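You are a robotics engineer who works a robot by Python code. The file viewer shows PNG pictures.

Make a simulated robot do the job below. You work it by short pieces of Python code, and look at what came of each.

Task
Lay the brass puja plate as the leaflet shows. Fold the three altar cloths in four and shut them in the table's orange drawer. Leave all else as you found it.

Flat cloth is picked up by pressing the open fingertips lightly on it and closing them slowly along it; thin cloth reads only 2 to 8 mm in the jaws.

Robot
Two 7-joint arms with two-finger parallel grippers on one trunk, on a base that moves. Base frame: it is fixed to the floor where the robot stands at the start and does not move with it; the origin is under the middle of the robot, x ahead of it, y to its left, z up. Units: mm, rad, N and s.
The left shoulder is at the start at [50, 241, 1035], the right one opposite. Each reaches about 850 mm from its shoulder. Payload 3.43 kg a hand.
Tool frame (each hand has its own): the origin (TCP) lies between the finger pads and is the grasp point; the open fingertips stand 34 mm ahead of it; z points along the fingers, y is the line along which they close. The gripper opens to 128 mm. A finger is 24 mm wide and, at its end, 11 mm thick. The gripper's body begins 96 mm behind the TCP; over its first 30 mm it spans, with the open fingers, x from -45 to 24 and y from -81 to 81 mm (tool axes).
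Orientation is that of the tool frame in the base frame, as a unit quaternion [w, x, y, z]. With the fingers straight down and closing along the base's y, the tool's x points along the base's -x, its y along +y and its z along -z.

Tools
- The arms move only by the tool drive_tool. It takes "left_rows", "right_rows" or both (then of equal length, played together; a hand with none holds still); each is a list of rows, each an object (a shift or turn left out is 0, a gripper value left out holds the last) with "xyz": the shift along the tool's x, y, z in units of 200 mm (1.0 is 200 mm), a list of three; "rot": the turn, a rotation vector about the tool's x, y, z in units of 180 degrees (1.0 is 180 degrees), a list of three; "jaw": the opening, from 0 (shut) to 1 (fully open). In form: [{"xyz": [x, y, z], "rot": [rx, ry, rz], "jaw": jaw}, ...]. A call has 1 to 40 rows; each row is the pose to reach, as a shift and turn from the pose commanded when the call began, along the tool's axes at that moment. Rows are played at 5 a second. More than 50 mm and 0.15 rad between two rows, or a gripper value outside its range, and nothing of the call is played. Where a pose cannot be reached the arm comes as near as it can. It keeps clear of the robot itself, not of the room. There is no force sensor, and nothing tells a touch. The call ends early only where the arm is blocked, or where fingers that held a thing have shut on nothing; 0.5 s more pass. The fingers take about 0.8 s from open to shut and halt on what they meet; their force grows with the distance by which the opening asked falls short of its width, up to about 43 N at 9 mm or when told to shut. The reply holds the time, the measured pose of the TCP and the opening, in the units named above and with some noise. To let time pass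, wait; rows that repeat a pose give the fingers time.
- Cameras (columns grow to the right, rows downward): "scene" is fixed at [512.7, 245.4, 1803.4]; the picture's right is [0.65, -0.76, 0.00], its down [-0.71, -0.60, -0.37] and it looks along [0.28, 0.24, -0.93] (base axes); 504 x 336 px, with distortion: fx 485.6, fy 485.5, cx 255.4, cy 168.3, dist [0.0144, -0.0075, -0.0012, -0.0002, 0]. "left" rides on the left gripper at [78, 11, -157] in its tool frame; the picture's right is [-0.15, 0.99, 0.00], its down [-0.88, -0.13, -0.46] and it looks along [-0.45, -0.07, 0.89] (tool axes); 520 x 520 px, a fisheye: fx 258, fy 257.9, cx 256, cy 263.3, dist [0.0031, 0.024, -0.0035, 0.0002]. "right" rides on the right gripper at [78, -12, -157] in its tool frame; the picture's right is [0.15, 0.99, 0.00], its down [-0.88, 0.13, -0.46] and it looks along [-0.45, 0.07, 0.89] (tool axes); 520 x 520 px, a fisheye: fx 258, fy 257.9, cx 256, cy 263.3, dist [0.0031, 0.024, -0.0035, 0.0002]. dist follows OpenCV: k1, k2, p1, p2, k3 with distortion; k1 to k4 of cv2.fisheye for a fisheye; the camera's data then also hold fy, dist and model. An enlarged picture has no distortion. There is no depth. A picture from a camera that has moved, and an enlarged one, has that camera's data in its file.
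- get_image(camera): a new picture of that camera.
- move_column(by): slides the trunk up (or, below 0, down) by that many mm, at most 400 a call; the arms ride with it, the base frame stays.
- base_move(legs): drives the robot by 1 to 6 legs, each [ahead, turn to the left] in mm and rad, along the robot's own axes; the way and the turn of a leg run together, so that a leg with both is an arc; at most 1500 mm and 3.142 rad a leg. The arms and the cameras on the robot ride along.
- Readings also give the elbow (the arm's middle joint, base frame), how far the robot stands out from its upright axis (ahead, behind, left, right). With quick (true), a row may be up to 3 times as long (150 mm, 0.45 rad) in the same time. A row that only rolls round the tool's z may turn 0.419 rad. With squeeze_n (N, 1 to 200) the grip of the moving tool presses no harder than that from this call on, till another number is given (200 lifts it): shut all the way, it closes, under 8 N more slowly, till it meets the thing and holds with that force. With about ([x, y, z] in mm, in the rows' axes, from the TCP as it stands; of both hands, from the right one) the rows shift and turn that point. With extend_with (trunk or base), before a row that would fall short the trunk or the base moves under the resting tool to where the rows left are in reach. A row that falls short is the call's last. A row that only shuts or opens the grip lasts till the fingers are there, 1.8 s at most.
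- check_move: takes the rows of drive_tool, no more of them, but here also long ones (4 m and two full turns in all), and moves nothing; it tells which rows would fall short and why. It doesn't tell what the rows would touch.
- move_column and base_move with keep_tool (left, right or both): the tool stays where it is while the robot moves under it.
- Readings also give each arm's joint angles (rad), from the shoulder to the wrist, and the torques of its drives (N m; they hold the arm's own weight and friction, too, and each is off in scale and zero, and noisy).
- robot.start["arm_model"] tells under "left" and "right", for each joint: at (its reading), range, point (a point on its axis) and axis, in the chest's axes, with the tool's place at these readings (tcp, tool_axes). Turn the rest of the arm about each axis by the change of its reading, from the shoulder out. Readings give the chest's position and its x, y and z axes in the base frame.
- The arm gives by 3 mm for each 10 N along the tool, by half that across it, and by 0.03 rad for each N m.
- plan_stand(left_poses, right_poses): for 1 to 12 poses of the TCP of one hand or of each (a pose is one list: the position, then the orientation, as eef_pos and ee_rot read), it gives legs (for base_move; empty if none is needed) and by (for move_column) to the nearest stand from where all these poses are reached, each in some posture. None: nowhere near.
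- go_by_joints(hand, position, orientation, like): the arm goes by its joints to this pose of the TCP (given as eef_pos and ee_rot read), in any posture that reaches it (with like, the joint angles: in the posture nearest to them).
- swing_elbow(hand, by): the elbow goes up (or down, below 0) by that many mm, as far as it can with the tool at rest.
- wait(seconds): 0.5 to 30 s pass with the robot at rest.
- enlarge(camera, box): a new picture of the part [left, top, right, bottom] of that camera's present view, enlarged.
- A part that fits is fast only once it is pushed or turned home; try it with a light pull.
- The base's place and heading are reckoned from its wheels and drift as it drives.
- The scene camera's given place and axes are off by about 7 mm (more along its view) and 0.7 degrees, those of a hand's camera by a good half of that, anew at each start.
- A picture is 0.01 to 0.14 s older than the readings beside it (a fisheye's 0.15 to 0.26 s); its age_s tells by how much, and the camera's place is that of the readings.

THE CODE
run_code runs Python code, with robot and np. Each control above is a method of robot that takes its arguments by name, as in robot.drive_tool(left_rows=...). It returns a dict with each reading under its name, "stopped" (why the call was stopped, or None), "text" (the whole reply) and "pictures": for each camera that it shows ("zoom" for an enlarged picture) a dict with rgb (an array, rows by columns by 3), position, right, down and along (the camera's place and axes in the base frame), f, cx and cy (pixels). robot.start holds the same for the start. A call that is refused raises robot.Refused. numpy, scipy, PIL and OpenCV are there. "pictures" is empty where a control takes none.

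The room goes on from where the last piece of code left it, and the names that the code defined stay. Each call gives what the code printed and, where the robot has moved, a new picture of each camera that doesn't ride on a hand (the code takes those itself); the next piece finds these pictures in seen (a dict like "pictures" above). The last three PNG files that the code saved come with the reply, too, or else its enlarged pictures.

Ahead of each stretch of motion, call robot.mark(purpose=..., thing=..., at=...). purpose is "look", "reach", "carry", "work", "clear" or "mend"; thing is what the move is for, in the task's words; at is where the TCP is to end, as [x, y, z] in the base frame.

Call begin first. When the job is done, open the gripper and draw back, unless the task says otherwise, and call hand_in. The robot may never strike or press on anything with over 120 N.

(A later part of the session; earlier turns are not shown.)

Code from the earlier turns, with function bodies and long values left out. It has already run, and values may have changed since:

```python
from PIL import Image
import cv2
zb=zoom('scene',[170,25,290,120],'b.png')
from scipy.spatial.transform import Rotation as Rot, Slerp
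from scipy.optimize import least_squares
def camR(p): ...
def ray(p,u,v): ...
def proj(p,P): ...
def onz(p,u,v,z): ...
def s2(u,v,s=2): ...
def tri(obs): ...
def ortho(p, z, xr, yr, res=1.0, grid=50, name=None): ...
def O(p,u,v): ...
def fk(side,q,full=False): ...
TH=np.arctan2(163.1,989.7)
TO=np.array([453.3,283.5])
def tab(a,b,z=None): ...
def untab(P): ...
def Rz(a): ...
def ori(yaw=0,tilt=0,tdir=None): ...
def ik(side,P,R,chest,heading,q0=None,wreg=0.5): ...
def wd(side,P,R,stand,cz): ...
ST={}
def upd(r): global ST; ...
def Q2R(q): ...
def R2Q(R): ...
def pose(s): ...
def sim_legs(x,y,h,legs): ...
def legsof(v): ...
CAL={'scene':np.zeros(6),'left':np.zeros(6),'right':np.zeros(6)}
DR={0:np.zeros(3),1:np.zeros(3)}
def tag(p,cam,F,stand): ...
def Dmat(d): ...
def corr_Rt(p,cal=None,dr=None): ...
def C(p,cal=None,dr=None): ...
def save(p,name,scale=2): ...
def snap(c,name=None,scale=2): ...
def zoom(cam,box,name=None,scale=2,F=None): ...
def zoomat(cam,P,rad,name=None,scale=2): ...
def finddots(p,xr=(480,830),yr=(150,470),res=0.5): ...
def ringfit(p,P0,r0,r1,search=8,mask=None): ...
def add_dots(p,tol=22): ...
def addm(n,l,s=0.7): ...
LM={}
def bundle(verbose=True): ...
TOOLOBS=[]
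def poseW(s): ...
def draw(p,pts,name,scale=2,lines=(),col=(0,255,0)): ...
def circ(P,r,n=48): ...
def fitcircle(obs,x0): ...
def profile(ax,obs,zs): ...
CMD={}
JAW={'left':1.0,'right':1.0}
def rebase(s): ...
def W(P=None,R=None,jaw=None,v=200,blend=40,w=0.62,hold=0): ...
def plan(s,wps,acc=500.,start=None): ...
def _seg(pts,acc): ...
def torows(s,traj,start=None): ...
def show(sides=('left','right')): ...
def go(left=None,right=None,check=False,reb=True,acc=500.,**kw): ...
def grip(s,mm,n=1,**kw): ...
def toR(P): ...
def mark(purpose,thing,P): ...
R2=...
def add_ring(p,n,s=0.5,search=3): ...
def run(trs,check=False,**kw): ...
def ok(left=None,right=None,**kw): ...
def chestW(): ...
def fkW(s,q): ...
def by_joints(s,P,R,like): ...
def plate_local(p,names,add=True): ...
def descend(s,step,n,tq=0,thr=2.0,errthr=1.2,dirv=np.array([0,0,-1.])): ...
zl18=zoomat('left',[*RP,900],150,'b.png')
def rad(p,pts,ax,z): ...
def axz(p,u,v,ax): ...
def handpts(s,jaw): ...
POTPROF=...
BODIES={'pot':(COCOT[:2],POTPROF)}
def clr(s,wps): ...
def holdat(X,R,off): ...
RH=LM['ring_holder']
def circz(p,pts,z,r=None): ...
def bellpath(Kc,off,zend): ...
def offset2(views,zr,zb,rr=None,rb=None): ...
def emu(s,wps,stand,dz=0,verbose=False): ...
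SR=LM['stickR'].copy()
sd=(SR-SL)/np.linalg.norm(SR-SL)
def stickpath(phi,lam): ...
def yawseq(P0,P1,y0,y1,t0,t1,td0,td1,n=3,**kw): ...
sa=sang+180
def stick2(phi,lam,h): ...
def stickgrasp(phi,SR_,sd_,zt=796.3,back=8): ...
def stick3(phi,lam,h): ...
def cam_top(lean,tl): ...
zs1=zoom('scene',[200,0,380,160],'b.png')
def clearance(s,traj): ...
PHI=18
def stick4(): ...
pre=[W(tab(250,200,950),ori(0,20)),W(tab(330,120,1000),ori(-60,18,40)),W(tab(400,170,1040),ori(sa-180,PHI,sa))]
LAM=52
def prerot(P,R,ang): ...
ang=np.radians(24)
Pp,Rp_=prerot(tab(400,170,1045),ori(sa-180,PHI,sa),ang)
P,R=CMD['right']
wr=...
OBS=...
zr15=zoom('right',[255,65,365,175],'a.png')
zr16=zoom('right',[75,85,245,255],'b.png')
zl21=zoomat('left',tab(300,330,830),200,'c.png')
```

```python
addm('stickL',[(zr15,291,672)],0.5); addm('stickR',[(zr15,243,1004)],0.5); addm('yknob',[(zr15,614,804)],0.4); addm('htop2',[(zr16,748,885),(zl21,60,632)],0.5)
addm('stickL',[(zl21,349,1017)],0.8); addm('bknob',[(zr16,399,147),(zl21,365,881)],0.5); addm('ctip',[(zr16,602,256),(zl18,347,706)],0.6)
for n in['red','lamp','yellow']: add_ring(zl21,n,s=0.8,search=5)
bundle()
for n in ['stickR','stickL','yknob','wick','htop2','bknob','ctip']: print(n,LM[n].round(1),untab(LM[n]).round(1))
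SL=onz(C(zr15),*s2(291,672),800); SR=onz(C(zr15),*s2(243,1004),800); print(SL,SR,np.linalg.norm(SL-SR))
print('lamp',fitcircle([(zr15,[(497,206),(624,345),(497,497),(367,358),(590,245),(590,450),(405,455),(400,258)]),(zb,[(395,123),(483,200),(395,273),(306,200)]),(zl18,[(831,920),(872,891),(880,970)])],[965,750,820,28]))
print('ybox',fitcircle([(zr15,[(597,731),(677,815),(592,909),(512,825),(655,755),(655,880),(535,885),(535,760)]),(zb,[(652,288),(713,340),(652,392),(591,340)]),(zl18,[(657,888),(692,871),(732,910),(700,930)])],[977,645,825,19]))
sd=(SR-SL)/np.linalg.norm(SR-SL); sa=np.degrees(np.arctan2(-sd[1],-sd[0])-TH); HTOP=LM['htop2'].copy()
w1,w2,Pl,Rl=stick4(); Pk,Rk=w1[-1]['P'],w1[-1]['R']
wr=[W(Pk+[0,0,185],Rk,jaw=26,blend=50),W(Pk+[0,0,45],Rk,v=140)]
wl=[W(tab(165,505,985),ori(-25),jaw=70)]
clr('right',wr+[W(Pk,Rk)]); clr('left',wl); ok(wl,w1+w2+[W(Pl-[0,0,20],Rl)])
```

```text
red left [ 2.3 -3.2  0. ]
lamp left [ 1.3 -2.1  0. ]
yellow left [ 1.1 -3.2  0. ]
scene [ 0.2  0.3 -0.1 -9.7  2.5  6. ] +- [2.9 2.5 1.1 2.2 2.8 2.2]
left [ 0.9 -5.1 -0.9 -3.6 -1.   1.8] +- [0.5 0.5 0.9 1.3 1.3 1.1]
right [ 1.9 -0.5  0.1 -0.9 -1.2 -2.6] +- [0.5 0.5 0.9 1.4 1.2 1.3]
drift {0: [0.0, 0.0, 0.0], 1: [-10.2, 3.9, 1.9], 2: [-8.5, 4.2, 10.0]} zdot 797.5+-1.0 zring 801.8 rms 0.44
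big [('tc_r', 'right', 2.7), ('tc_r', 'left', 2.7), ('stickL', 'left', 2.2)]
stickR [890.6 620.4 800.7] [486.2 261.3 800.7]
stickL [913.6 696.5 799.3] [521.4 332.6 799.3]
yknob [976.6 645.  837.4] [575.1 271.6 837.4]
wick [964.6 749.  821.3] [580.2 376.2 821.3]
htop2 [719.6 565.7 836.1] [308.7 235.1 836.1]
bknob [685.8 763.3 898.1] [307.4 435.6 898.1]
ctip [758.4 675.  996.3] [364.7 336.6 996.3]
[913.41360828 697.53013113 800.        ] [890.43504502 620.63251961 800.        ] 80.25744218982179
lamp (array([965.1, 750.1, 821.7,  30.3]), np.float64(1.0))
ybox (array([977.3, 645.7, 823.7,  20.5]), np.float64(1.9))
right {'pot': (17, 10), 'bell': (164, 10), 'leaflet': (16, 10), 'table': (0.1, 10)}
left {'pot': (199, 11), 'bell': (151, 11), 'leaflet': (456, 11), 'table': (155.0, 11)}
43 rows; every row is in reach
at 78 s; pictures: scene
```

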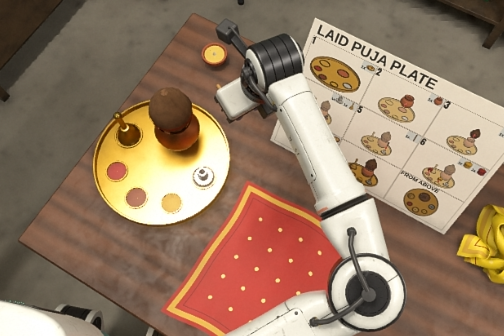

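```python
go(wl,wr)
z1_=zoomat('right',(SL+SR)/2,60,'a.png'); zs=zoomat('scene',tab(450,260,900),130,'b.png'); z2_=zoomat('left',tab(400,270,900),140,'c.png')
```

```text
t 81.3 12 rows
left tab [164.9 505.1 985.1] err [ 0.1 -0.  -0.1] rot err 0.0029 open 70.8 q [1.71, 0.55, -1.5, 1.78, 1.71, -1.69, 0.45] elb [ -27.  717. 1183.]
right tab [494.4 278.5 876.8] err [-0.1 -0.4  0.4] rot err 0.0028 open 26.2 q [1.57, 0.49, -1.74, 0.92, -1.36, 1.14, -0.36] elb [ 244.   10. 1140.]
at 81 s; pictures: scene, a.png, b.png, c.png
```

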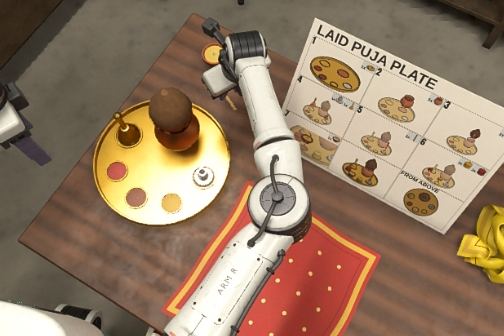

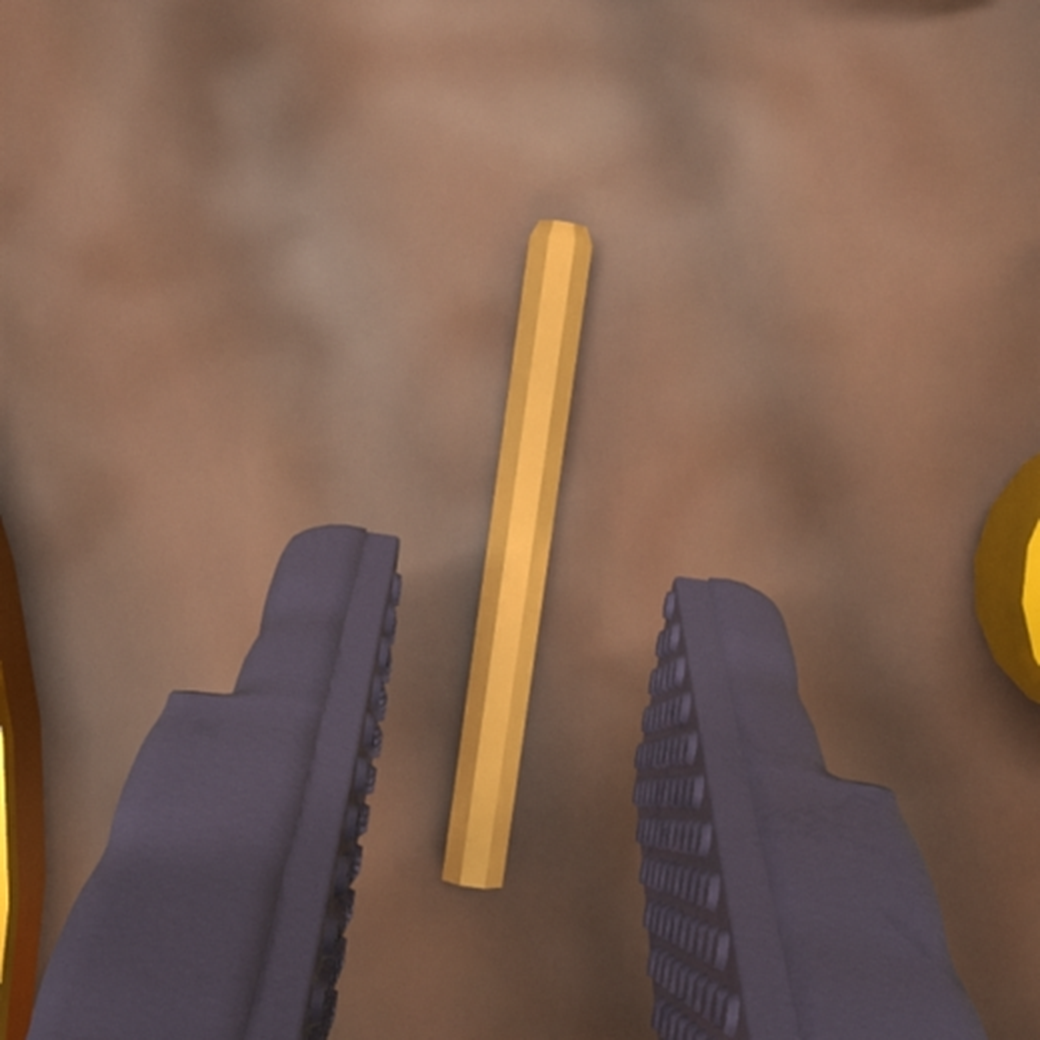

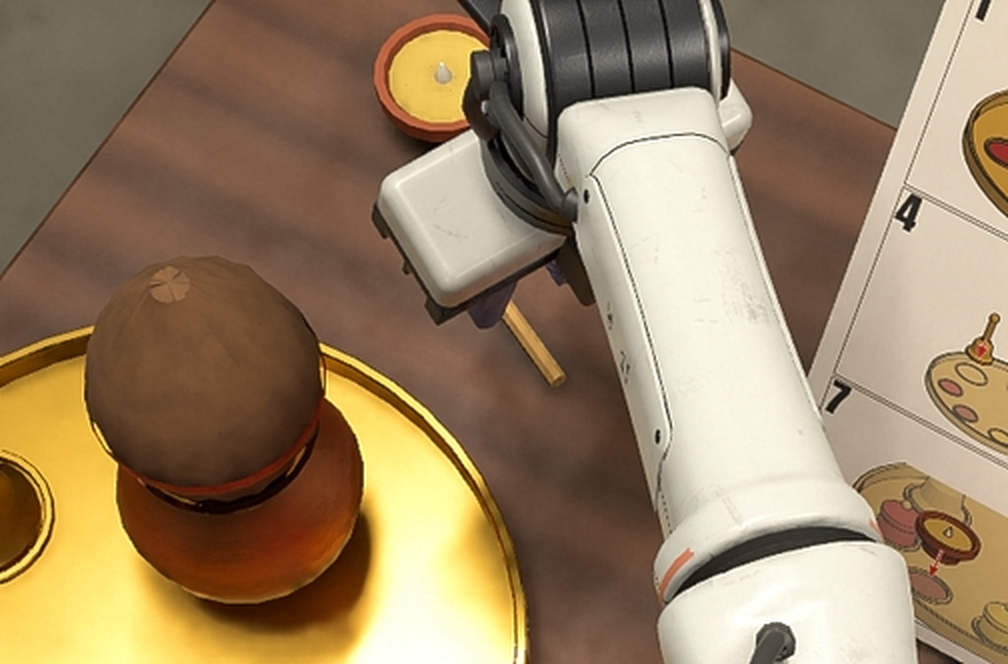

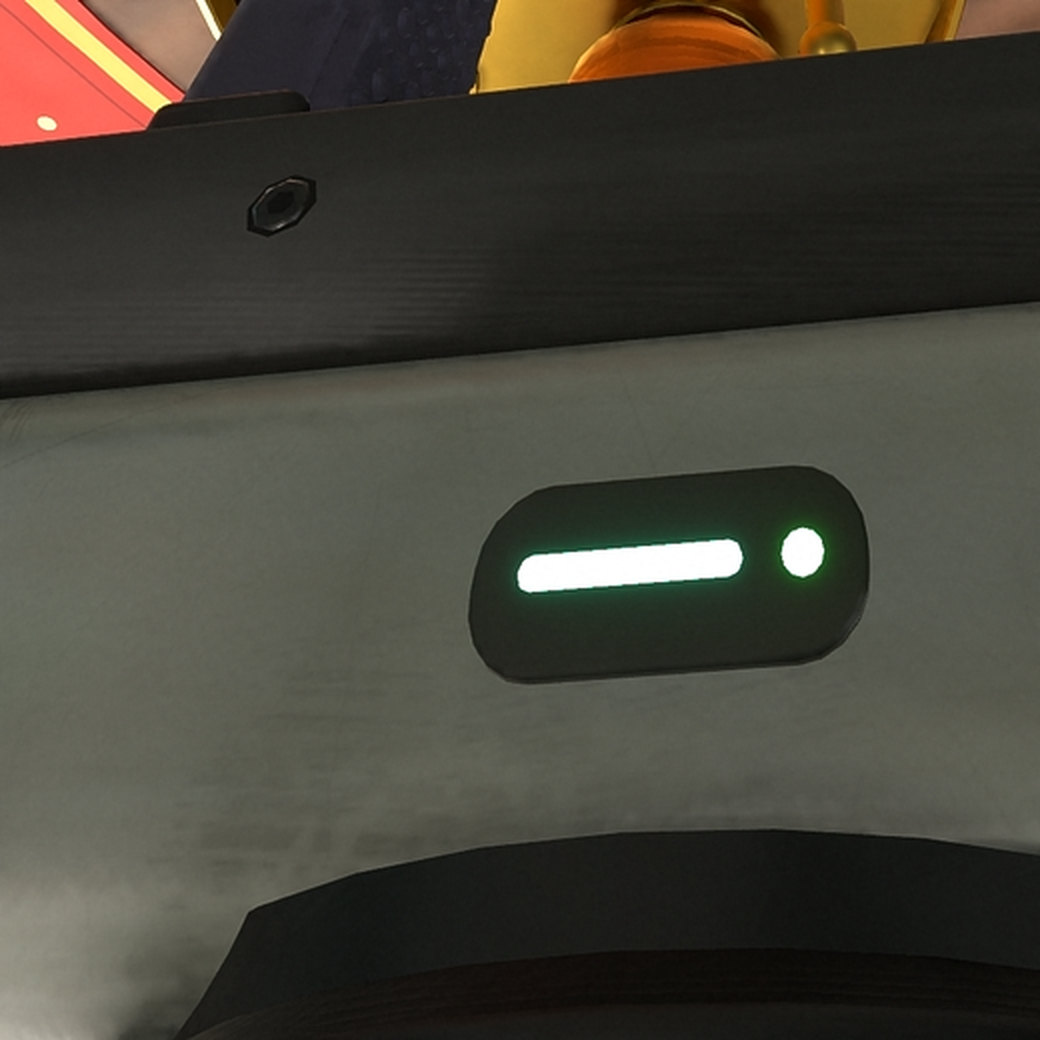

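```python
SL2=onz(C(z1_),*s2(562,226),800); SR2=onz(C(z1_),*s2(472,882),800); print(SL2,SR2)
sd2=(SR2-SL2)/np.linalg.norm(SR2-SL2); Pk,Rk=stickgrasp(PHI,SR2,sd2,back=18,zt=796.0)
go(right=[W(Pk+[0,0,8],Rk,v=80,blend=3),W(Pk,Rk,v=25)]); print(ST['right_joint torques'])
z1_=zoomat('right',(SL+SR)/2,50,'a.png',1)
```

```text
[912.86840403 695.76433961 800.        ] [889.59640129 618.54373647 800.        ]
t 82.4 4 rows
right tab [493.  275.9 836.2] err [ 0.1  0.3 -4.3] rot err 0.002 open 26.2 q [1.52, 0.48, -1.79, 0.89, -1.33, 1.06, -0.39] elb [ 243.   13. 1123.]
[13.22, 0.17, 3.58, 0.03, -0.13, -0.54, 0.15]
at 82 s; pictures: scene, a.png
```

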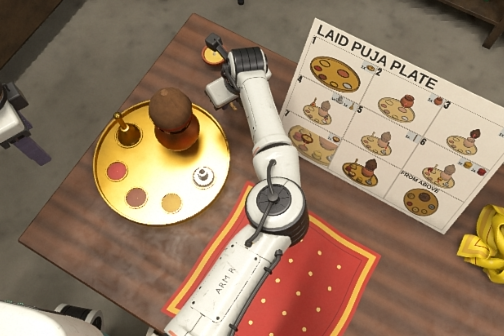

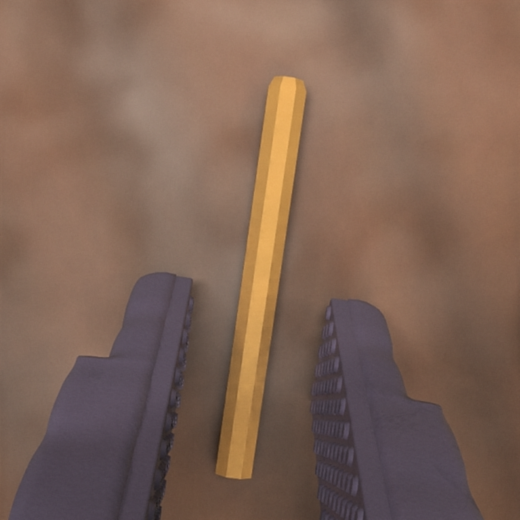

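```python
z3_=zoomat('right',(SL+SR)/2,50)
for z in(798,800,802,804,806):
    a=onz(C(z1_),287,79,z); b=onz(C(z1_),234,477,z); print(z,a.round(1),b.round(1),np.linalg.norm(a-b).round(1))
zs3=zoom('scene',[200,0,380,160],'b.png',1)
print(np.abs(zs3['rgb'][:,420:].astype(int)-zs1['rgb'][:,420:]).mean())
R4=snap('right','a.png')
```

```text
798 [912.9 696.2 798. ] [889.6 617.5 798. ] 82.0
800 [912.7 695.9 800. ] [889.6 618.  800. ] 81.3
802 [912.5 695.6 802. ] [889.7 618.4 802. ] 80.5
804 [912.3 695.3 804. ] [889.7 618.8 804. ] 79.7
806 [912.1 694.9 806. ] [889.7 619.3 806. ] 78.9
1.1374306750812775
at 82 s; pictures: b.png, a.png
```

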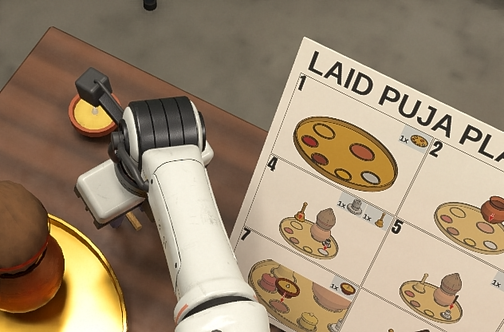

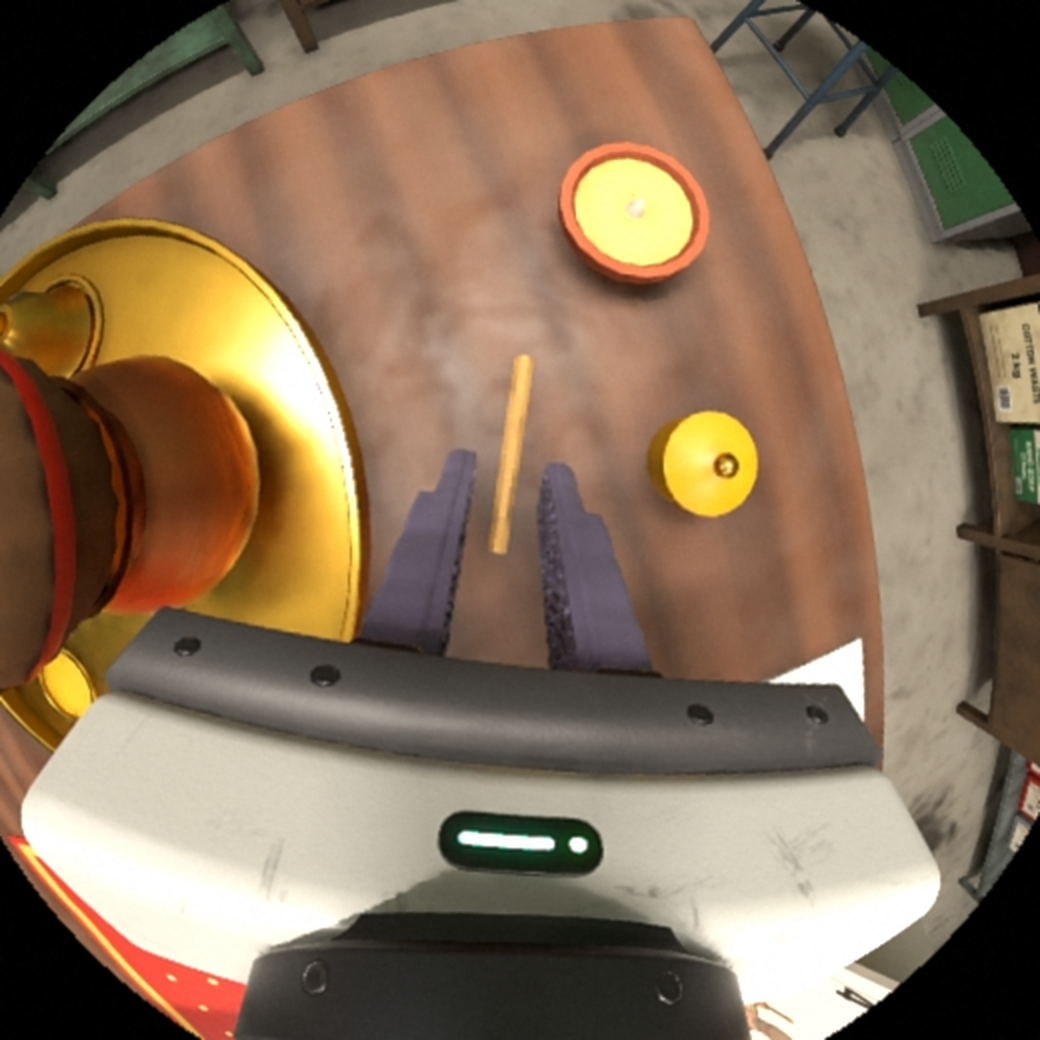

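```python
ZT=799.7
P,R=CMD['right']
run({'right':[(P+[0,0,4.0],R,JAW['right']),(P+[0,0,4.0],R,0.0)]},squeeze_n=25)
if ST['right_opening']>12: grip('right',0)
z1_=zoomat('right',(SL+SR)/2,50,'a.png')
```

```text
t 83.7 2 rows
right tab [493.1 275.5 836.2] err [-0.1  0.6 -0.3] rot err 0.0024 open 6.5 q [1.52, 0.48, -1.79, 0.9, -1.33, 1.06, -0.39] elb [ 243.   12. 1124.]
at 84 s; pictures: scene, a.png
```

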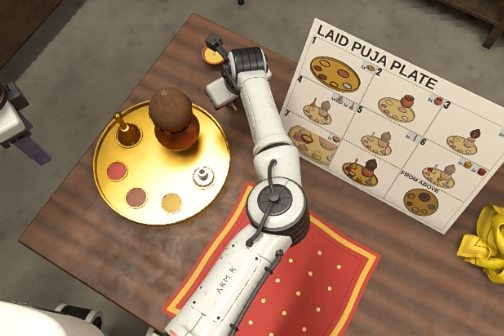

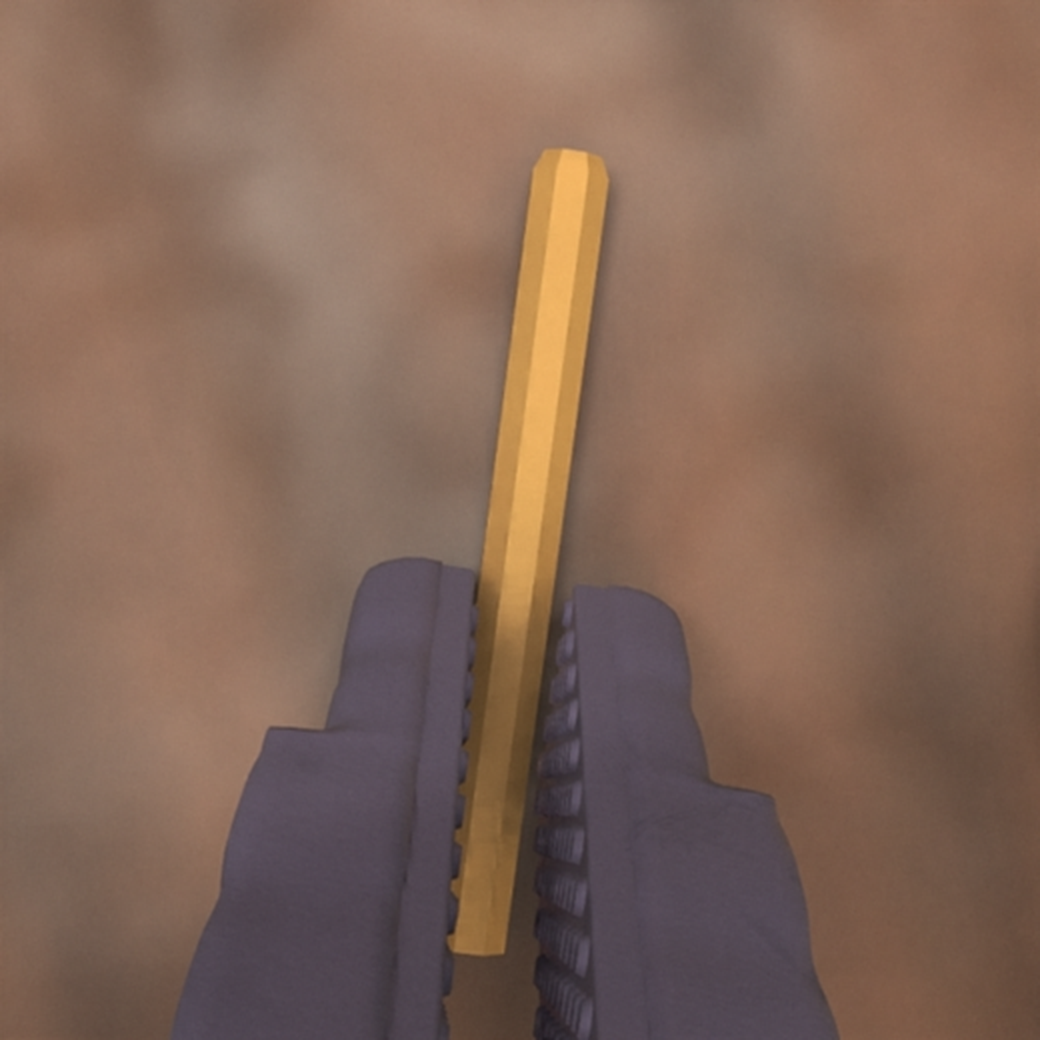

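```python
import inspect
_f=open('bund.py','w') if False else None
def bundle(verbose=True,zprior=(800.8,0.4)):
    cnt={}
    for o in OBS: cnt[o[0]]=cnt.get(o[0],0)+1
    names=sorted(n for n in cnt if cnt[n]>1); obs=[o for o in OBS if cnt[o[0]]>1]
    rays=[ray(o[1],*o[2]) for o in obs]; pics=[];pi=[]
    for o in obs:
        for i,p in enumerate(pics):
            if p is o[1]: pi.append(i);break
        else: pics.append(o[1]); pi.append(len(pics)-1)
    pi=np.array(pi); Oo=np.array([r[0] for r in rays]); Dd=np.array([r[1] for r in rays]); sg=np.array([o[3] for o in obs])
    li=np.array([names.index(o[0]) for o in obs]); stands=[k for k in sorted(DR) if k>0]
    isdot=np.array([n.startswith('dot') or n.startswith('cc_') for n in names]); isring=np.array([n.startswith('ring_') for n in names])
    frames=[]; fi=[]
    for p in pics:
        for i,(c_,f_) in enumerate(frames):
            if c_==p['cam'] and np.linalg.norm(f_-p['F'][0])<0.6: fi.append(i);break
        else: frames.append((p['cam'],p['F'][0])); fi.append(len(frames)-1)
    nf=len(frames)
    def unpack(x):
        cal={c:np.r_[x[6*i:6*i+3],x[6*i+3:6*i+6]/1000] for i,c in enumerate(['scene','left','right'])}; dr={0:np.zeros(3)}
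        for j,k in enumerate(stands): dr[k]=x[18+3*j:21+3*j]*[1,1,1e-3]
        b=18+3*len(stands); return cal,dr,x[b],x[b+1],x[b+2:b+2+6*nf].reshape(nf,6)
    def solve(x):
        cal,dr,zd,zr_,fe=unpack(x); Rs=[];ts=[]
        for p,k in zip(pics,fi):
            R,t=corr_Rt(p,cal,dr)
            if p['cam']!='scene':
                o=R@p['F'][0]+t; Re=Rot.from_rotvec(fe[k,3:]/1000).as_matrix(); R,t=Re@R,Re@(t-o)+o+fe[k,:3]
            Rs.append(R);ts.append(t)
        Rs=np.array(Rs)[pi]; ts=np.array(ts)[pi]
        o=np.einsum('nij,nj->ni',Rs,Oo)+ts; d=np.einsum('nij,nj->ni',Rs,Dd)
        M=(np.eye(3)-d[:,:,None]*d[:,None,:]); Wt=M/sg[:,None,None]**2
        A=np.zeros((len(names),3,3)); b=np.zeros((len(names),3)); np.add.at(A,li,Wt); np.add.at(b,li,np.einsum('nij,nj->ni',Wt,o))
        A[isdot,2,2]+=1/0.4**2; b[isdot,2]+=zd/0.4**2; A[isring,2,2]+=1/0.4**2; b[isring,2]+=zr_/0.4**2
        X=np.linalg.solve(A+1e-9*np.eye(3),b[:,:,None])[:,:,0]
        return X,np.einsum('nij,nj->ni',M,X[li]-o),cal,dr,zd,zr_,fe
    def f(x):
        X,e,cal,dr,zd,zr_,fe=solve(x)
        pri=[cal['scene'][:3]/[5,5,9],cal['scene'][3:]/0.009,cal['left'][:3]/2.5,cal['left'][3:]/0.005,cal['right'][:3]/2.5,cal['right'][3:]/0.005,[(zd-zprior[0])/zprior[1]]]
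        for k in stands: pri.append((dr[k]-dr[k-1])/[20,20,0.04])
        pri.append((fe/[.5,.5,.5,1.2,1.2,1.2]).ravel())
        for cam,Pt,p,uv,s_ in TOOLOBS:
            q=C(p,cal,{k:np.zeros(3) for k in DR}); o,d=ray(q,*uv); v=Pt-o; pri.append((v-d*(v@d))/s_)
        return np.concatenate([(e/sg[:,None]).ravel(),(X[isdot,2]-zd)/0.4,(X[isring,2]-zr_)/0.4]+pri)
    x0=np.concatenate([np.r_[CAL[c][:3],CAL[c][3:]*1000] for c in['scene','left','right']]+[DR[k]*[1,1,1000] for k in stands]+[[800,804],np.zeros(6*nf)])
    s=least_squares(f,x0,loss='soft_l1',f_scale=2,x_scale=1.0)
    X,e,cal,dr,zd,zr_,fe=solve(s.x); CAL.update(cal); DR.update(dr); LM.update(dict(zip(names,X)))
    if verbose:
        for i,c in enumerate(['scene','left','right']): print(c,s.x[6*i:6*i+6].round(1))
        print('drift',{k:(v*[1,1,1000]).round(1).tolist() for k,v in dr.items()},'zdot %.1f zring %.1f'%(zd,zr_),'rms',np.sqrt((e**2).sum(1).mean()).round(2))
bundle()
P,R=poseW('right'); a=onz(C(z1_),*s2(572,158),803.5); b=onz(C(z1_),*s2(478,948),803.5); TIP=R.T@(a-P); END=R.T@(b-P); print(TIP,END,np.linalg.norm(a-b))
HTOP=LM['htop2'].copy(); print(HTOP)
dT=(TIP-END)/np.linalg.norm(TIP-END); Rl=ori(LAM,90-PHI); v=Rl@dT; ax_=np.cross(v,[0,0,-1]); Rl=Rot.from_rotvec(ax_).as_matrix()@Rl; print(ax_)
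Pl=HTOP-Rl@TIP
w2=[W(P+[0,0,150],R,v=130,blend=40),W(tab(450,170,1010),ori(-70,25,55),blend=50),W(tab(410,130,1000),ori(-15,50,42),blend=50),W(tab(350,160,960),Rl,blend=50),W(Pl+[0,0,35],Rl,v=130,blend=15),W(Pl+[0,0,7],Rl,v=60)]
wl=[W(tab(205,385,958),ori(-52,35),jaw=76,v=120)]
clr('right',w2); clr('left',wl)
if ok(wl,w2+[W(Pl-[0,0,20],Rl)]):
    mark('carry','incense stick',Pl-[0,0,17]); go(wl,w2)
    z1_=zoomat('right',HTOP+[0,0,10],45,'a.png'); z2_=zoomat('left',HTOP+[0,0,10],45,'b.png'); zs=zoomat('scene',HTOP+[0,0,10],40,'c.png')
```

```text
scene [-1.   0.9 -1.4 -9.6  3.   5.9]
left [ 0.9 -4.8 -2.8 -3.7 -1.5  1.5]
right [ 2.1 -0.2 -1.8 -1.  -1.2 -2.9]
drift {0: [0.0, 0.0, 0.0], 1: [-10.8, 3.3, 1.9], 2: [-9.8, 3.8, 9.9]} zdot 800.3 zring 804.3 rms 0.43
[49.1464366  -0.62467751 50.3965415 ] [-26.77208125   1.06471429  25.67345433] 79.86054367884154
[718.18182303 565.12449314 838.63253284]
[0.00955817 0.01888344 0.        ]
right {'pot': (21, 0), 'bell': (170, 0), 'leaflet': (19, 0), 'table': (18.0, 0)}
left {'pot': (74, 6), 'bell': (61, 6), 'leaflet': (338, 6), 'table': (123.6, 6)}
36 rows; every row is in reach
t 92.6 35 rows
left tab [204.5 384.7 957.5] err [0.5 0.4 0.5] rot err 0.006 open 74.9 q [1.44, 0.6, -1.4, 1.99, 1.45, -1.1, 0.11] elb [ -38.  727. 1113.]
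right tab [287.9 208.4 907.9] err [-0.4  0.1  0.1] rot err 0.0075 open 6.5 q [-0.32, 1.09, -0.15, 2.32, -2.7, 0.33, -2.63] elb [   1. -232.  999.]
at 93 s; pictures: scene, a.png, b.png, c.png
```

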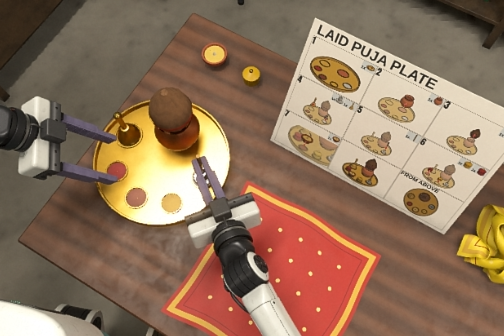

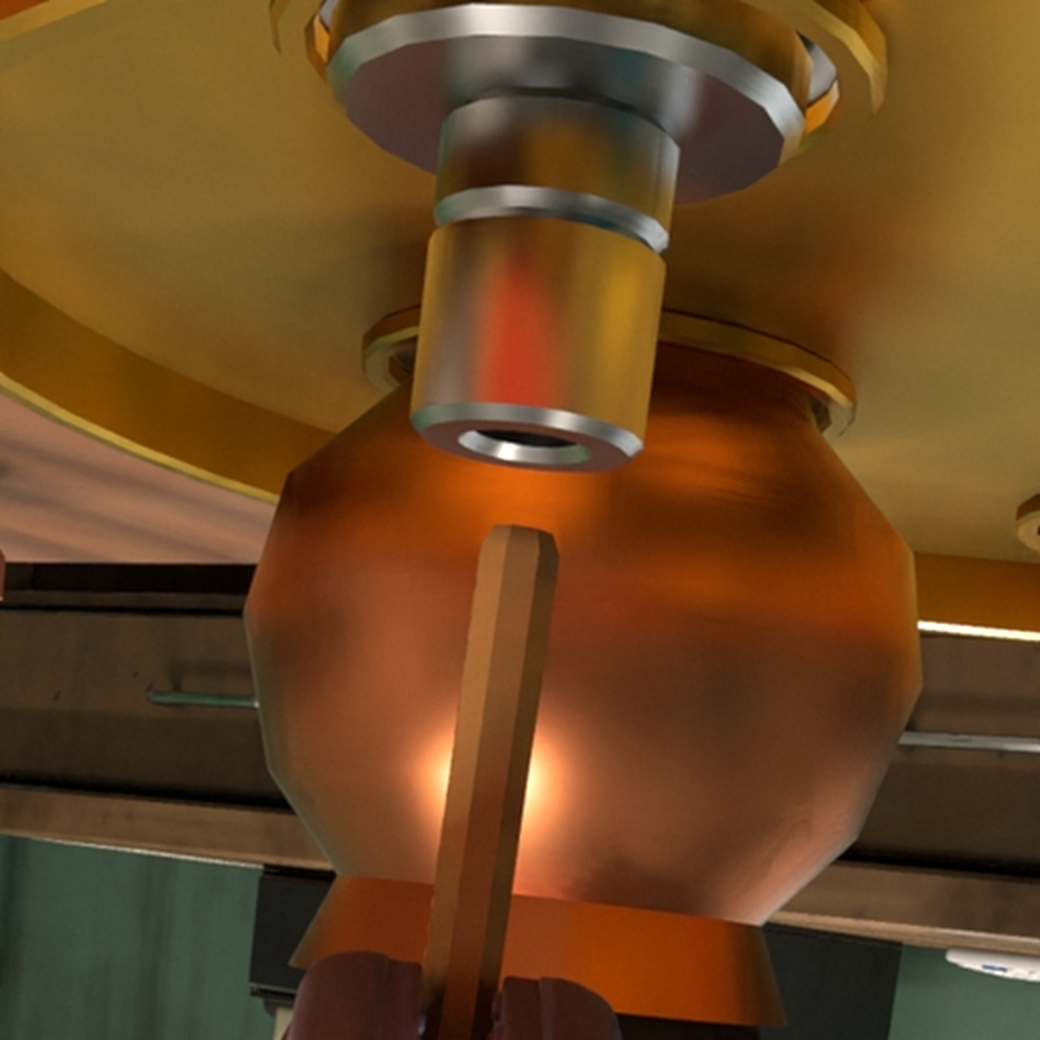

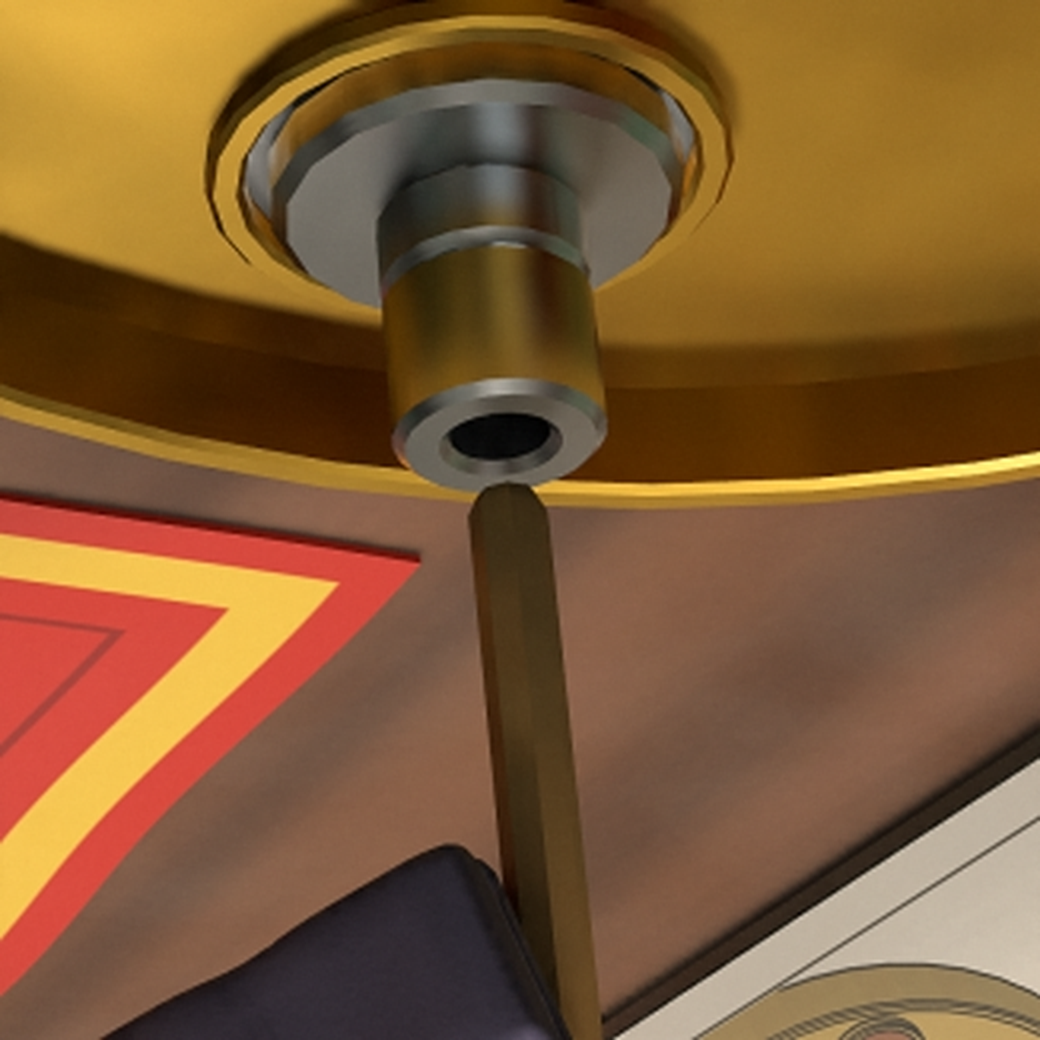

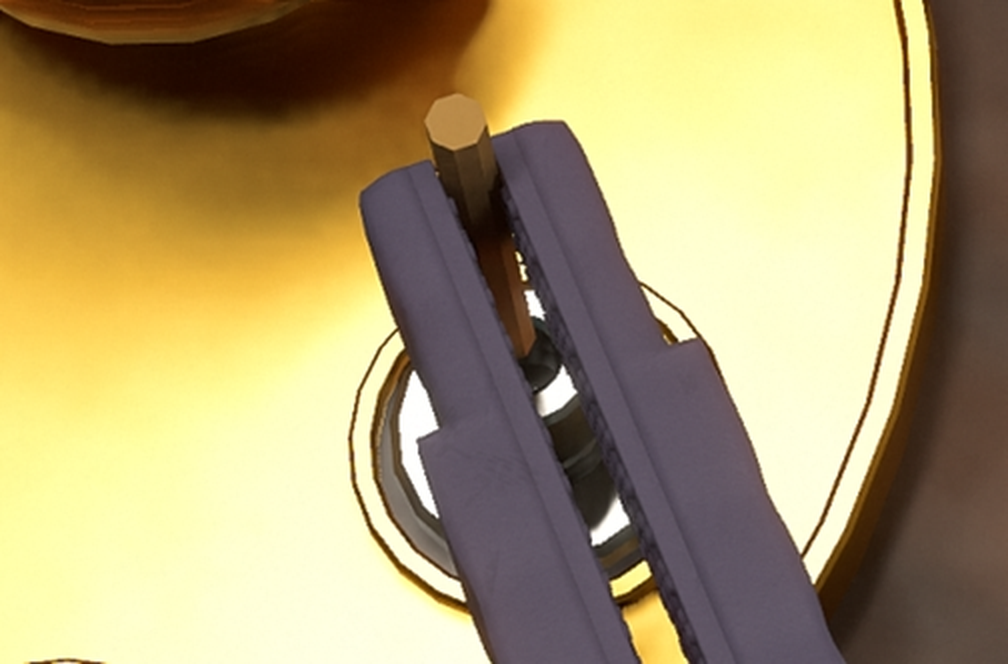

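```python
c1,c2=C(z1_),C(z2_)
Hh,e1=tri([O(c1,524,447),O(c2,501,444)]); Tt,e2=tri([O(c1,520,533),O(c2,508,495)]); print(Hh,e1,Tt,e2,Hh-Tt)
def linefrom(views):
    ns=[]
    for c,a,b in views:
        ns.append(np.cross(ray(c,*s2(*a))[1],ray(c,*s2(*b))[1]))
    d=np.cross(*ns); d/=np.linalg.norm(d); return d*np.sign(d[2])
print('stick',linefrom([(c1,(518,550),(464,960)),(c2,(509,515),(546,900))]),'holder',linefrom([(c1,(560,150),(527,430)),(c2,(479,220),(498,425))]))
```

```text
[718.30332179 563.3614051  838.4564862 ] [0.6, 0.6] [717.85983676 564.42335683 845.60503166] [0.2, 0.2] [ 0.44348503 -1.06195173 -7.14854546]
stick [ 0.0094965  -0.00866597  0.99991736] holder [-1.83276704e-03 -3.68992558e-04  9.99998252e-01]
at 93 s; pictures: none, as the robot has not moved
```

```python
P,R=poseW('right'); PT=P+[0.5,-1.1,0]
mark('work','incense stick',PT-[0,0,24])
go(right=[W(PT+[0,0,-3],R,v=20,blend=1),W(PT+[0,0,-18],R,v=25)]); print(ST['right_joint torques'],poseW('right')[0]-PT)
z1_=zoomat('right',HTOP+[0,0,10],45,'a.png',1); z2_=zoomat('left',HTOP+[0,0,10],45,'b.png',1)
```

```text
t 93.7 4 rows
right tab [288.  207.  890.4] err [ 0.2  0.3 -0.5] rot err 0.0032 open 6.5 q [-0.33, 1.06, -0.18, 2.28, -2.73, 0.29, -2.65] elb [  -4. -229.  992.]
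[4.12, 6.21, 4.91, 4.59, -0.15, -1.02, 0.02] [ -0.18613261  -0.29695643 -17.5       ]
at 94 s; pictures: scene, a.png, b.png
```

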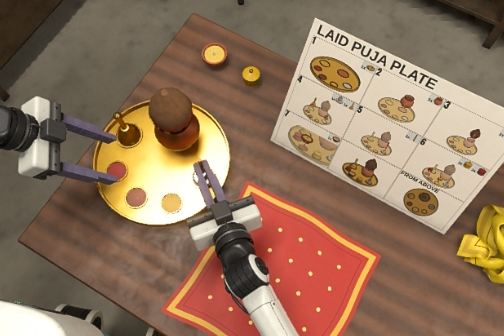

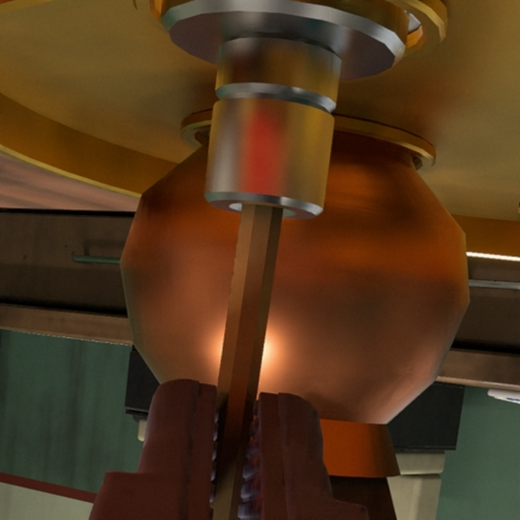

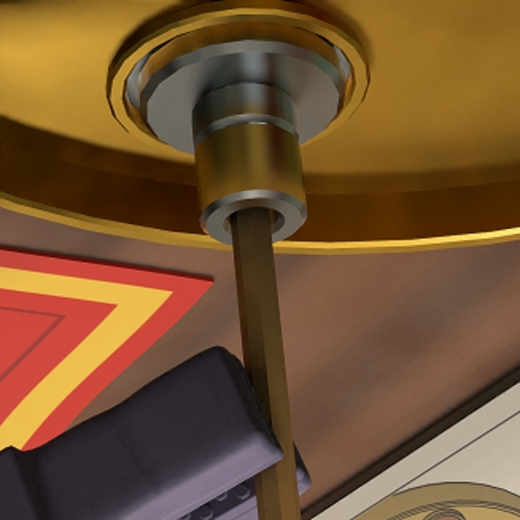

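```python
go(right=[W(CMD['right'][0]+[0,0,-9.5],CMD['right'][1],v=20)],reb=False); print(ST['right_joint torques'],poseW('right')[0]-PT)
z1_=zoomat('right',HTOP+[0,0,20],55,'a.png',1); z2_=zoomat('left',HTOP+[0,0,20],55,'b.png',1)
```

```text
t 94.5 3 rows
right tab [288.  207.  884.6] err [ 0.2  0.3 -4.2] rot err 0.0035 open 6.5 q [-0.33, 1.05, -0.2, 2.26, -2.74, 0.27, -2.66] elb [  -5. -228.  989.]
[1.8, 6.11, 2.49, 2.67, 0.04, 0.08, 0.04] [ -0.18613261  -0.29695643 -23.3       ]
at 95 s; pictures: scene, a.png, b.png
```

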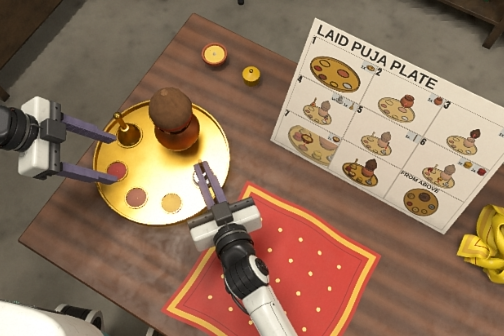

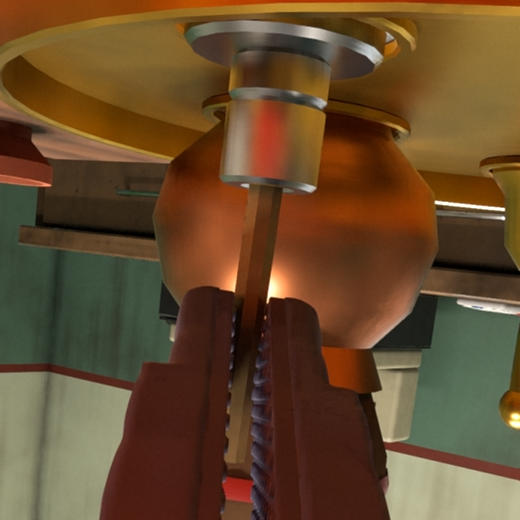

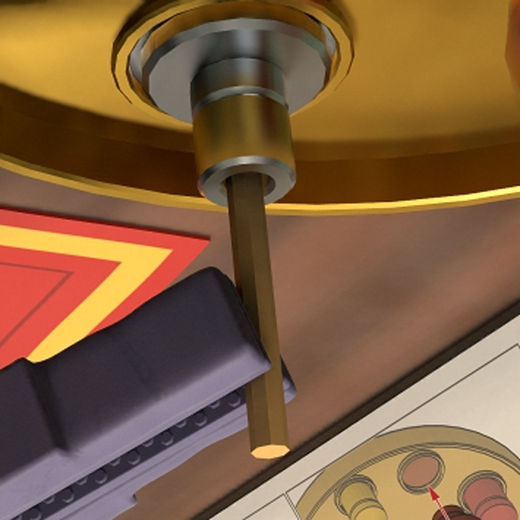

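```python
def sticktop():
    z=zoomat('left',HTOP+[0,0,60],25); g=z['rgb'].astype(int); m=((g[:,:,0]>215)&(g[:,:,1]>140)&(g[:,:,1]<215)&(g[:,:,2]<130)).astype(np.uint8)
    n,lab,st,ce=cv2.connectedComponentsWithStats(m); k=1+np.argmin([np.hypot(*(ce[i]-260))+(1e4 if st[i,4]<200 else 0) for i in range(1,n)])
    o,d=ray(C(z),*ce[k]); t=(Hh[:2]-o[:2])@d[:2]/(d[:2]@d[:2]); return (o+t*d).round(1)
print(sticktop())
go(right=[W(CMD['right'][0]+[0,0,-6],CMD['right'][1],v=20)],reb=False); print(ST['right_joint torques'],poseW('right')[0]-PT)
print(sticktop()); z2_=zoomat('left',HTOP+[0,0,20],55,'b.png',1)
```

```text
[717.8 562.9 902.6]
t 95.2 2 rows
right tab [288.  207.5 883.9] err [ 0.3 -0.2 -9.5] rot err 0.0228 open 6.5 q [-0.33, 1.03, -0.2, 2.25, -2.75, 0.24, -2.67] elb [  -8. -226.  986.]
[-1.27, 6.6, -0.2, 0.02, 0.24, 1.75, 0.05] [ -0.2910856    0.20202741 -24.        ]
[694.3 544.6 858. ]
at 95 s; pictures: scene, b.png
```

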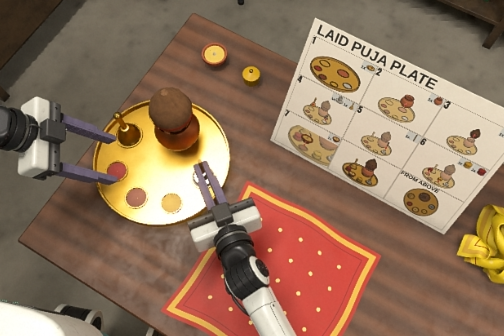

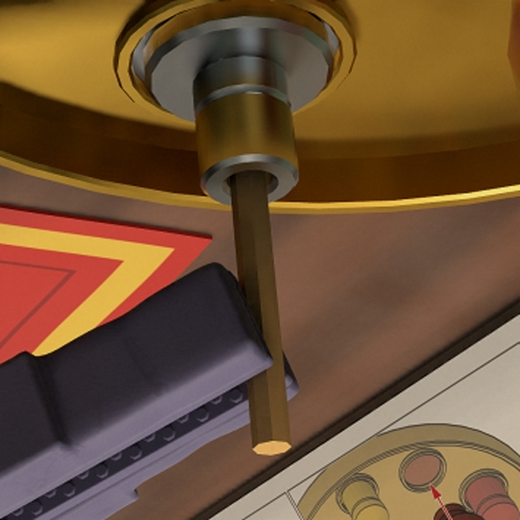

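```python
def orthoT(p,z,ar,br,res=1.0,grid=50,name=None,mask=None):
    c=C(p); As=np.arange(ar[1],ar[0],-res); Bs=np.arange(br[1],br[0],-res); A,B=np.meshgrid(As,Bs,indexing='ij')
    P=np.stack([TO[0]+A*np.cos(TH)-B*np.sin(TH),TO[1]+A*np.sin(TH)+B*np.cos(TH),np.full(A.shape,z)],-1).reshape(-1,3)
    uv=proj(c,P).astype(np.float32); uv[((P-c['position'])@c['along'])<0]=-10
    im=np.ascontiguousarray(cv2.remap(p['rgb'],uv[:,0].reshape(A.shape),uv[:,1].reshape(A.shape),cv2.INTER_CUBIC))
    if grid: im=gridT(im,ar,br,res,grid)
    if name: Image.fromarray(im).save(name)
    return im
def gridT(im,ar,br,res,grid=50):
    ov=im.copy(); xs=range(int(np.ceil(ar[0]/grid))*grid,int(ar[1])+1,grid); ys=range(int(np.ceil(br[0]/grid))*grid,int(br[1])+1,grid)
    for x in xs: r=int(round((ar[1]-x)/res)); cv2.line(ov,(0,r),(im.shape[1],r),(0,255,255),1)
    for y in ys: c=int(round((br[1]-y)/res)); cv2.line(ov,(c,0),(c,im.shape[0]),(0,255,255),1)
    im=cv2.addWeighted(ov,0.25,im,0.75,0)
    for x in xs: r=int(round((ar[1]-x)/res)); cv2.putText(im,str(x),(2,r-2),0,0.4,(255,255,255),1)
    for y in ys: c=int(round((br[1]-y)/res)); cv2.putText(im,str(y),(c+2,12),0,0.4,(255,255,255),1)
    return im
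P,R=CMD['right']
mark('clear','incense stick',P+[0,0,9]-50*np.r_[R[:2,2],0])
run({'right':[(P+[0,0,8.5],R,0.0)]}); grip('right',30)
orthoT(R2,810,(0,350),(-550,-150),0.5,name='a.png')
z2_=zoomat('left',HTOP+[0,0,20],55,'b.png',1)
BODIES['pot']=(LM['ctip'][:2],POTPROF+[3,0]); BODIES['bell']=(LM['bknob'][:2],BODIES['bell'][1]+[3,0]); BODIES['stick']=(HTOP[:2],np.array([(803,22),(811,22),(812,11),(839,11),(840,4),(903,4)],float))
RED=LM['redknob'][:2].copy(); P,R=CMD['right']; back=-np.r_[R[:2,2],0]/np.linalg.norm(R[:2,2])
for yw in(-60,-100):
    Rr=ori(yw); Rq=ori(10)
    wr=[W(P+35*back+[0,0,10],R,v=120,blend=20),W(tab(300,20,930),ori(10,40),blend=80),W(tab(230,-220,930),ori(-40,10),blend=80),W(np.r_[RED,915],Rr,jaw=62)]
    w3=[W(np.r_[RED,844],Rr,blend=0),W(np.r_[RED,900],Rr),W(tab(190,-100,905),ori(-40)),W(tab(170,300,905),Rq),W(np.r_[LM['ring_red'][:2],900],Rq),W(np.r_[LM['ring_red'][:2],848],Rq)]
    clr('right',wr+w3); ok(right=wr+w3)
```

```text
t 95.9 1 rows
right tab [288.1 207.2 884.5] err [ 0.1  0.1 -1.6] rot err 0.0053 open 6.5 q [-0.33, 1.04, -0.2, 2.26, -2.74, 0.27, -2.66] elb [  -6. -227.  988.]
t 96.6 1 rows
right tab [288.1 207.2 883.2] err [ 0.1  0.1 -0.3] rot err 0.004 open 30.5 q [-0.32, 1.05, -0.2, 2.26, -2.74, 0.28, -2.66] elb [  -4. -228.  989.]
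right {'pot': (41, 46), 'bell': (51, 46), 'stick': (15, 0), 'leaflet': (166, 6), 'table': (10.3, 23)}
47 rows; right hand would fall short: row 4, 5, 6, 7, 22, 23, 24 (row 4: joint 4 at its end (1 is at the shoulder); short by 44.0 mm and 0.244 rad; the last pose is in reach with the trunk moved by -100.0 mm; with extend_with the robot looks for a place from which the rows are in reach)
right {'pot': (41, 52), 'bell': (51, 52), 'stick': (15, 0), 'leaflet': (166, 6), 'table': (10.3, 27)}
53 rows; right hand would fall short: row 4, 5, 6, 7, 25, 26, 27 (row 4: joint 4 at its end (1 is at the shoulder); short by 44.0 mm and 0.244 rad; the last pose is in reach with the trunk moved by -100.0 mm; with extend_with the robot looks for a place from which the rows are in reach)
at 97 s; pictures: scene, a.png, b.png
```

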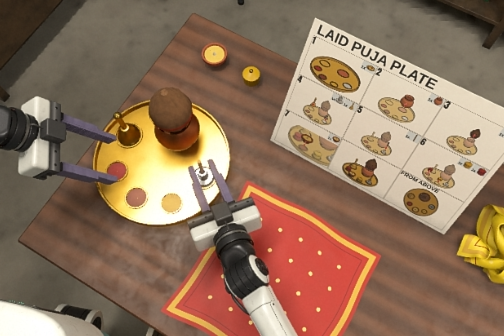

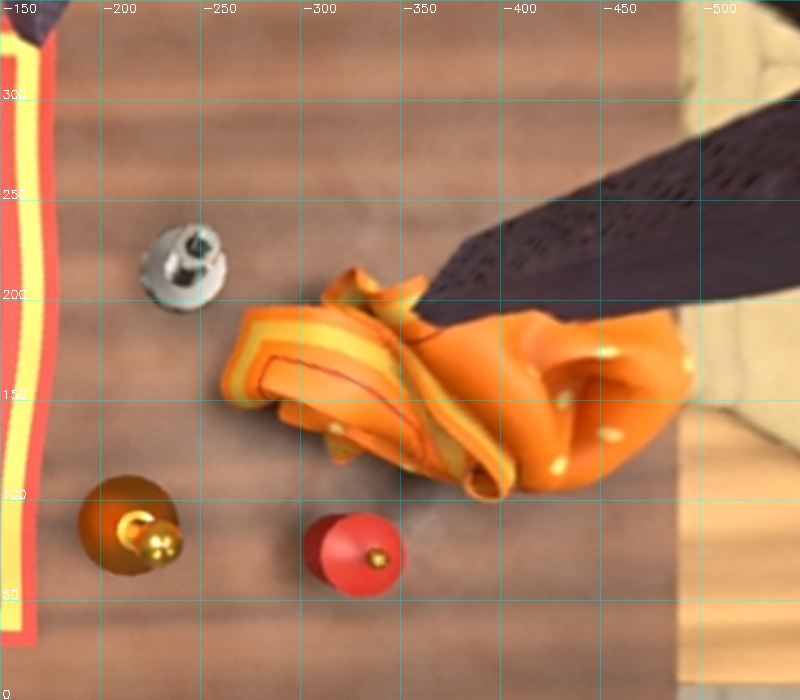

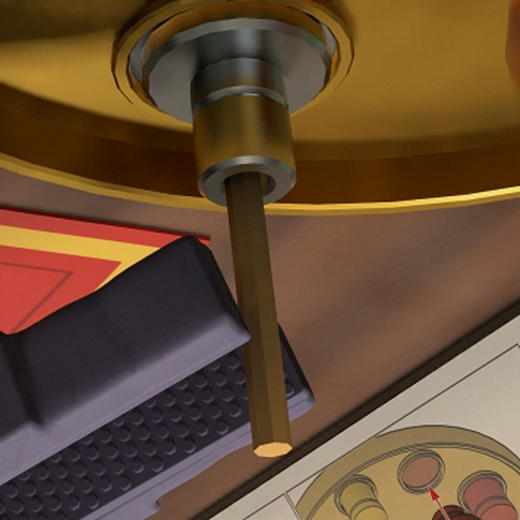

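```python
for yw in(-35,-50):
    Rr=ori(yw); Rq=ori(10)
    wr=[W(P+28*back+[0,0,18],ori(50,60),v=120,blend=15),W(tab(330,90,930),ori(25,35),blend=60),W(tab(250,-200,930),ori(-25,10),blend=80),W(np.r_[RED,915],Rr,jaw=62)]
    w3=[W(np.r_[RED,844],Rr,blend=0),W(np.r_[RED,900],Rr),W(tab(220,-100,905),ori(-30)),W(tab(170,300,905),Rq),W(np.r_[LM['ring_red'][:2],900],Rq),W(np.r_[LM['ring_red'][:2],848],Rq)]
    clr('right',wr); ok(right=wr); ok(right=wr+w3)
```

```text
right {'pot': (83, 0), 'bell': (185, 0), 'stick': (11, 0), 'leaflet': (143, 6), 'table': (47.9, 0)}
21 rows; every row is in reach
46 rows; right hand would fall short: row 21, 22, 23 (row 21: joint 1, 2 at its end (1 is at the shoulder); short by 75.0 mm and 0.07 rad; the last pose is in reach with the trunk moved by -100.0 mm; with extend_with the robot looks for a place from which the rows are in reach)
right {'pot': (83, 0), 'bell': (185, 0), 'stick': (11, 0), 'leaflet': (143, 6), 'table': (47.9, 0)}
21 rows; every row is in reach
46 rows; right hand would fall short: row 21, 22, 23 (row 21: joint 1, 2 at its end (1 is at the shoulder); short by 75.0 mm and 0.07 rad; the last pose is in reach with the trunk moved by -100.0 mm; with extend_with the robot looks for a place from which the rows are in reach)
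at 97 s; pictures: scene
```

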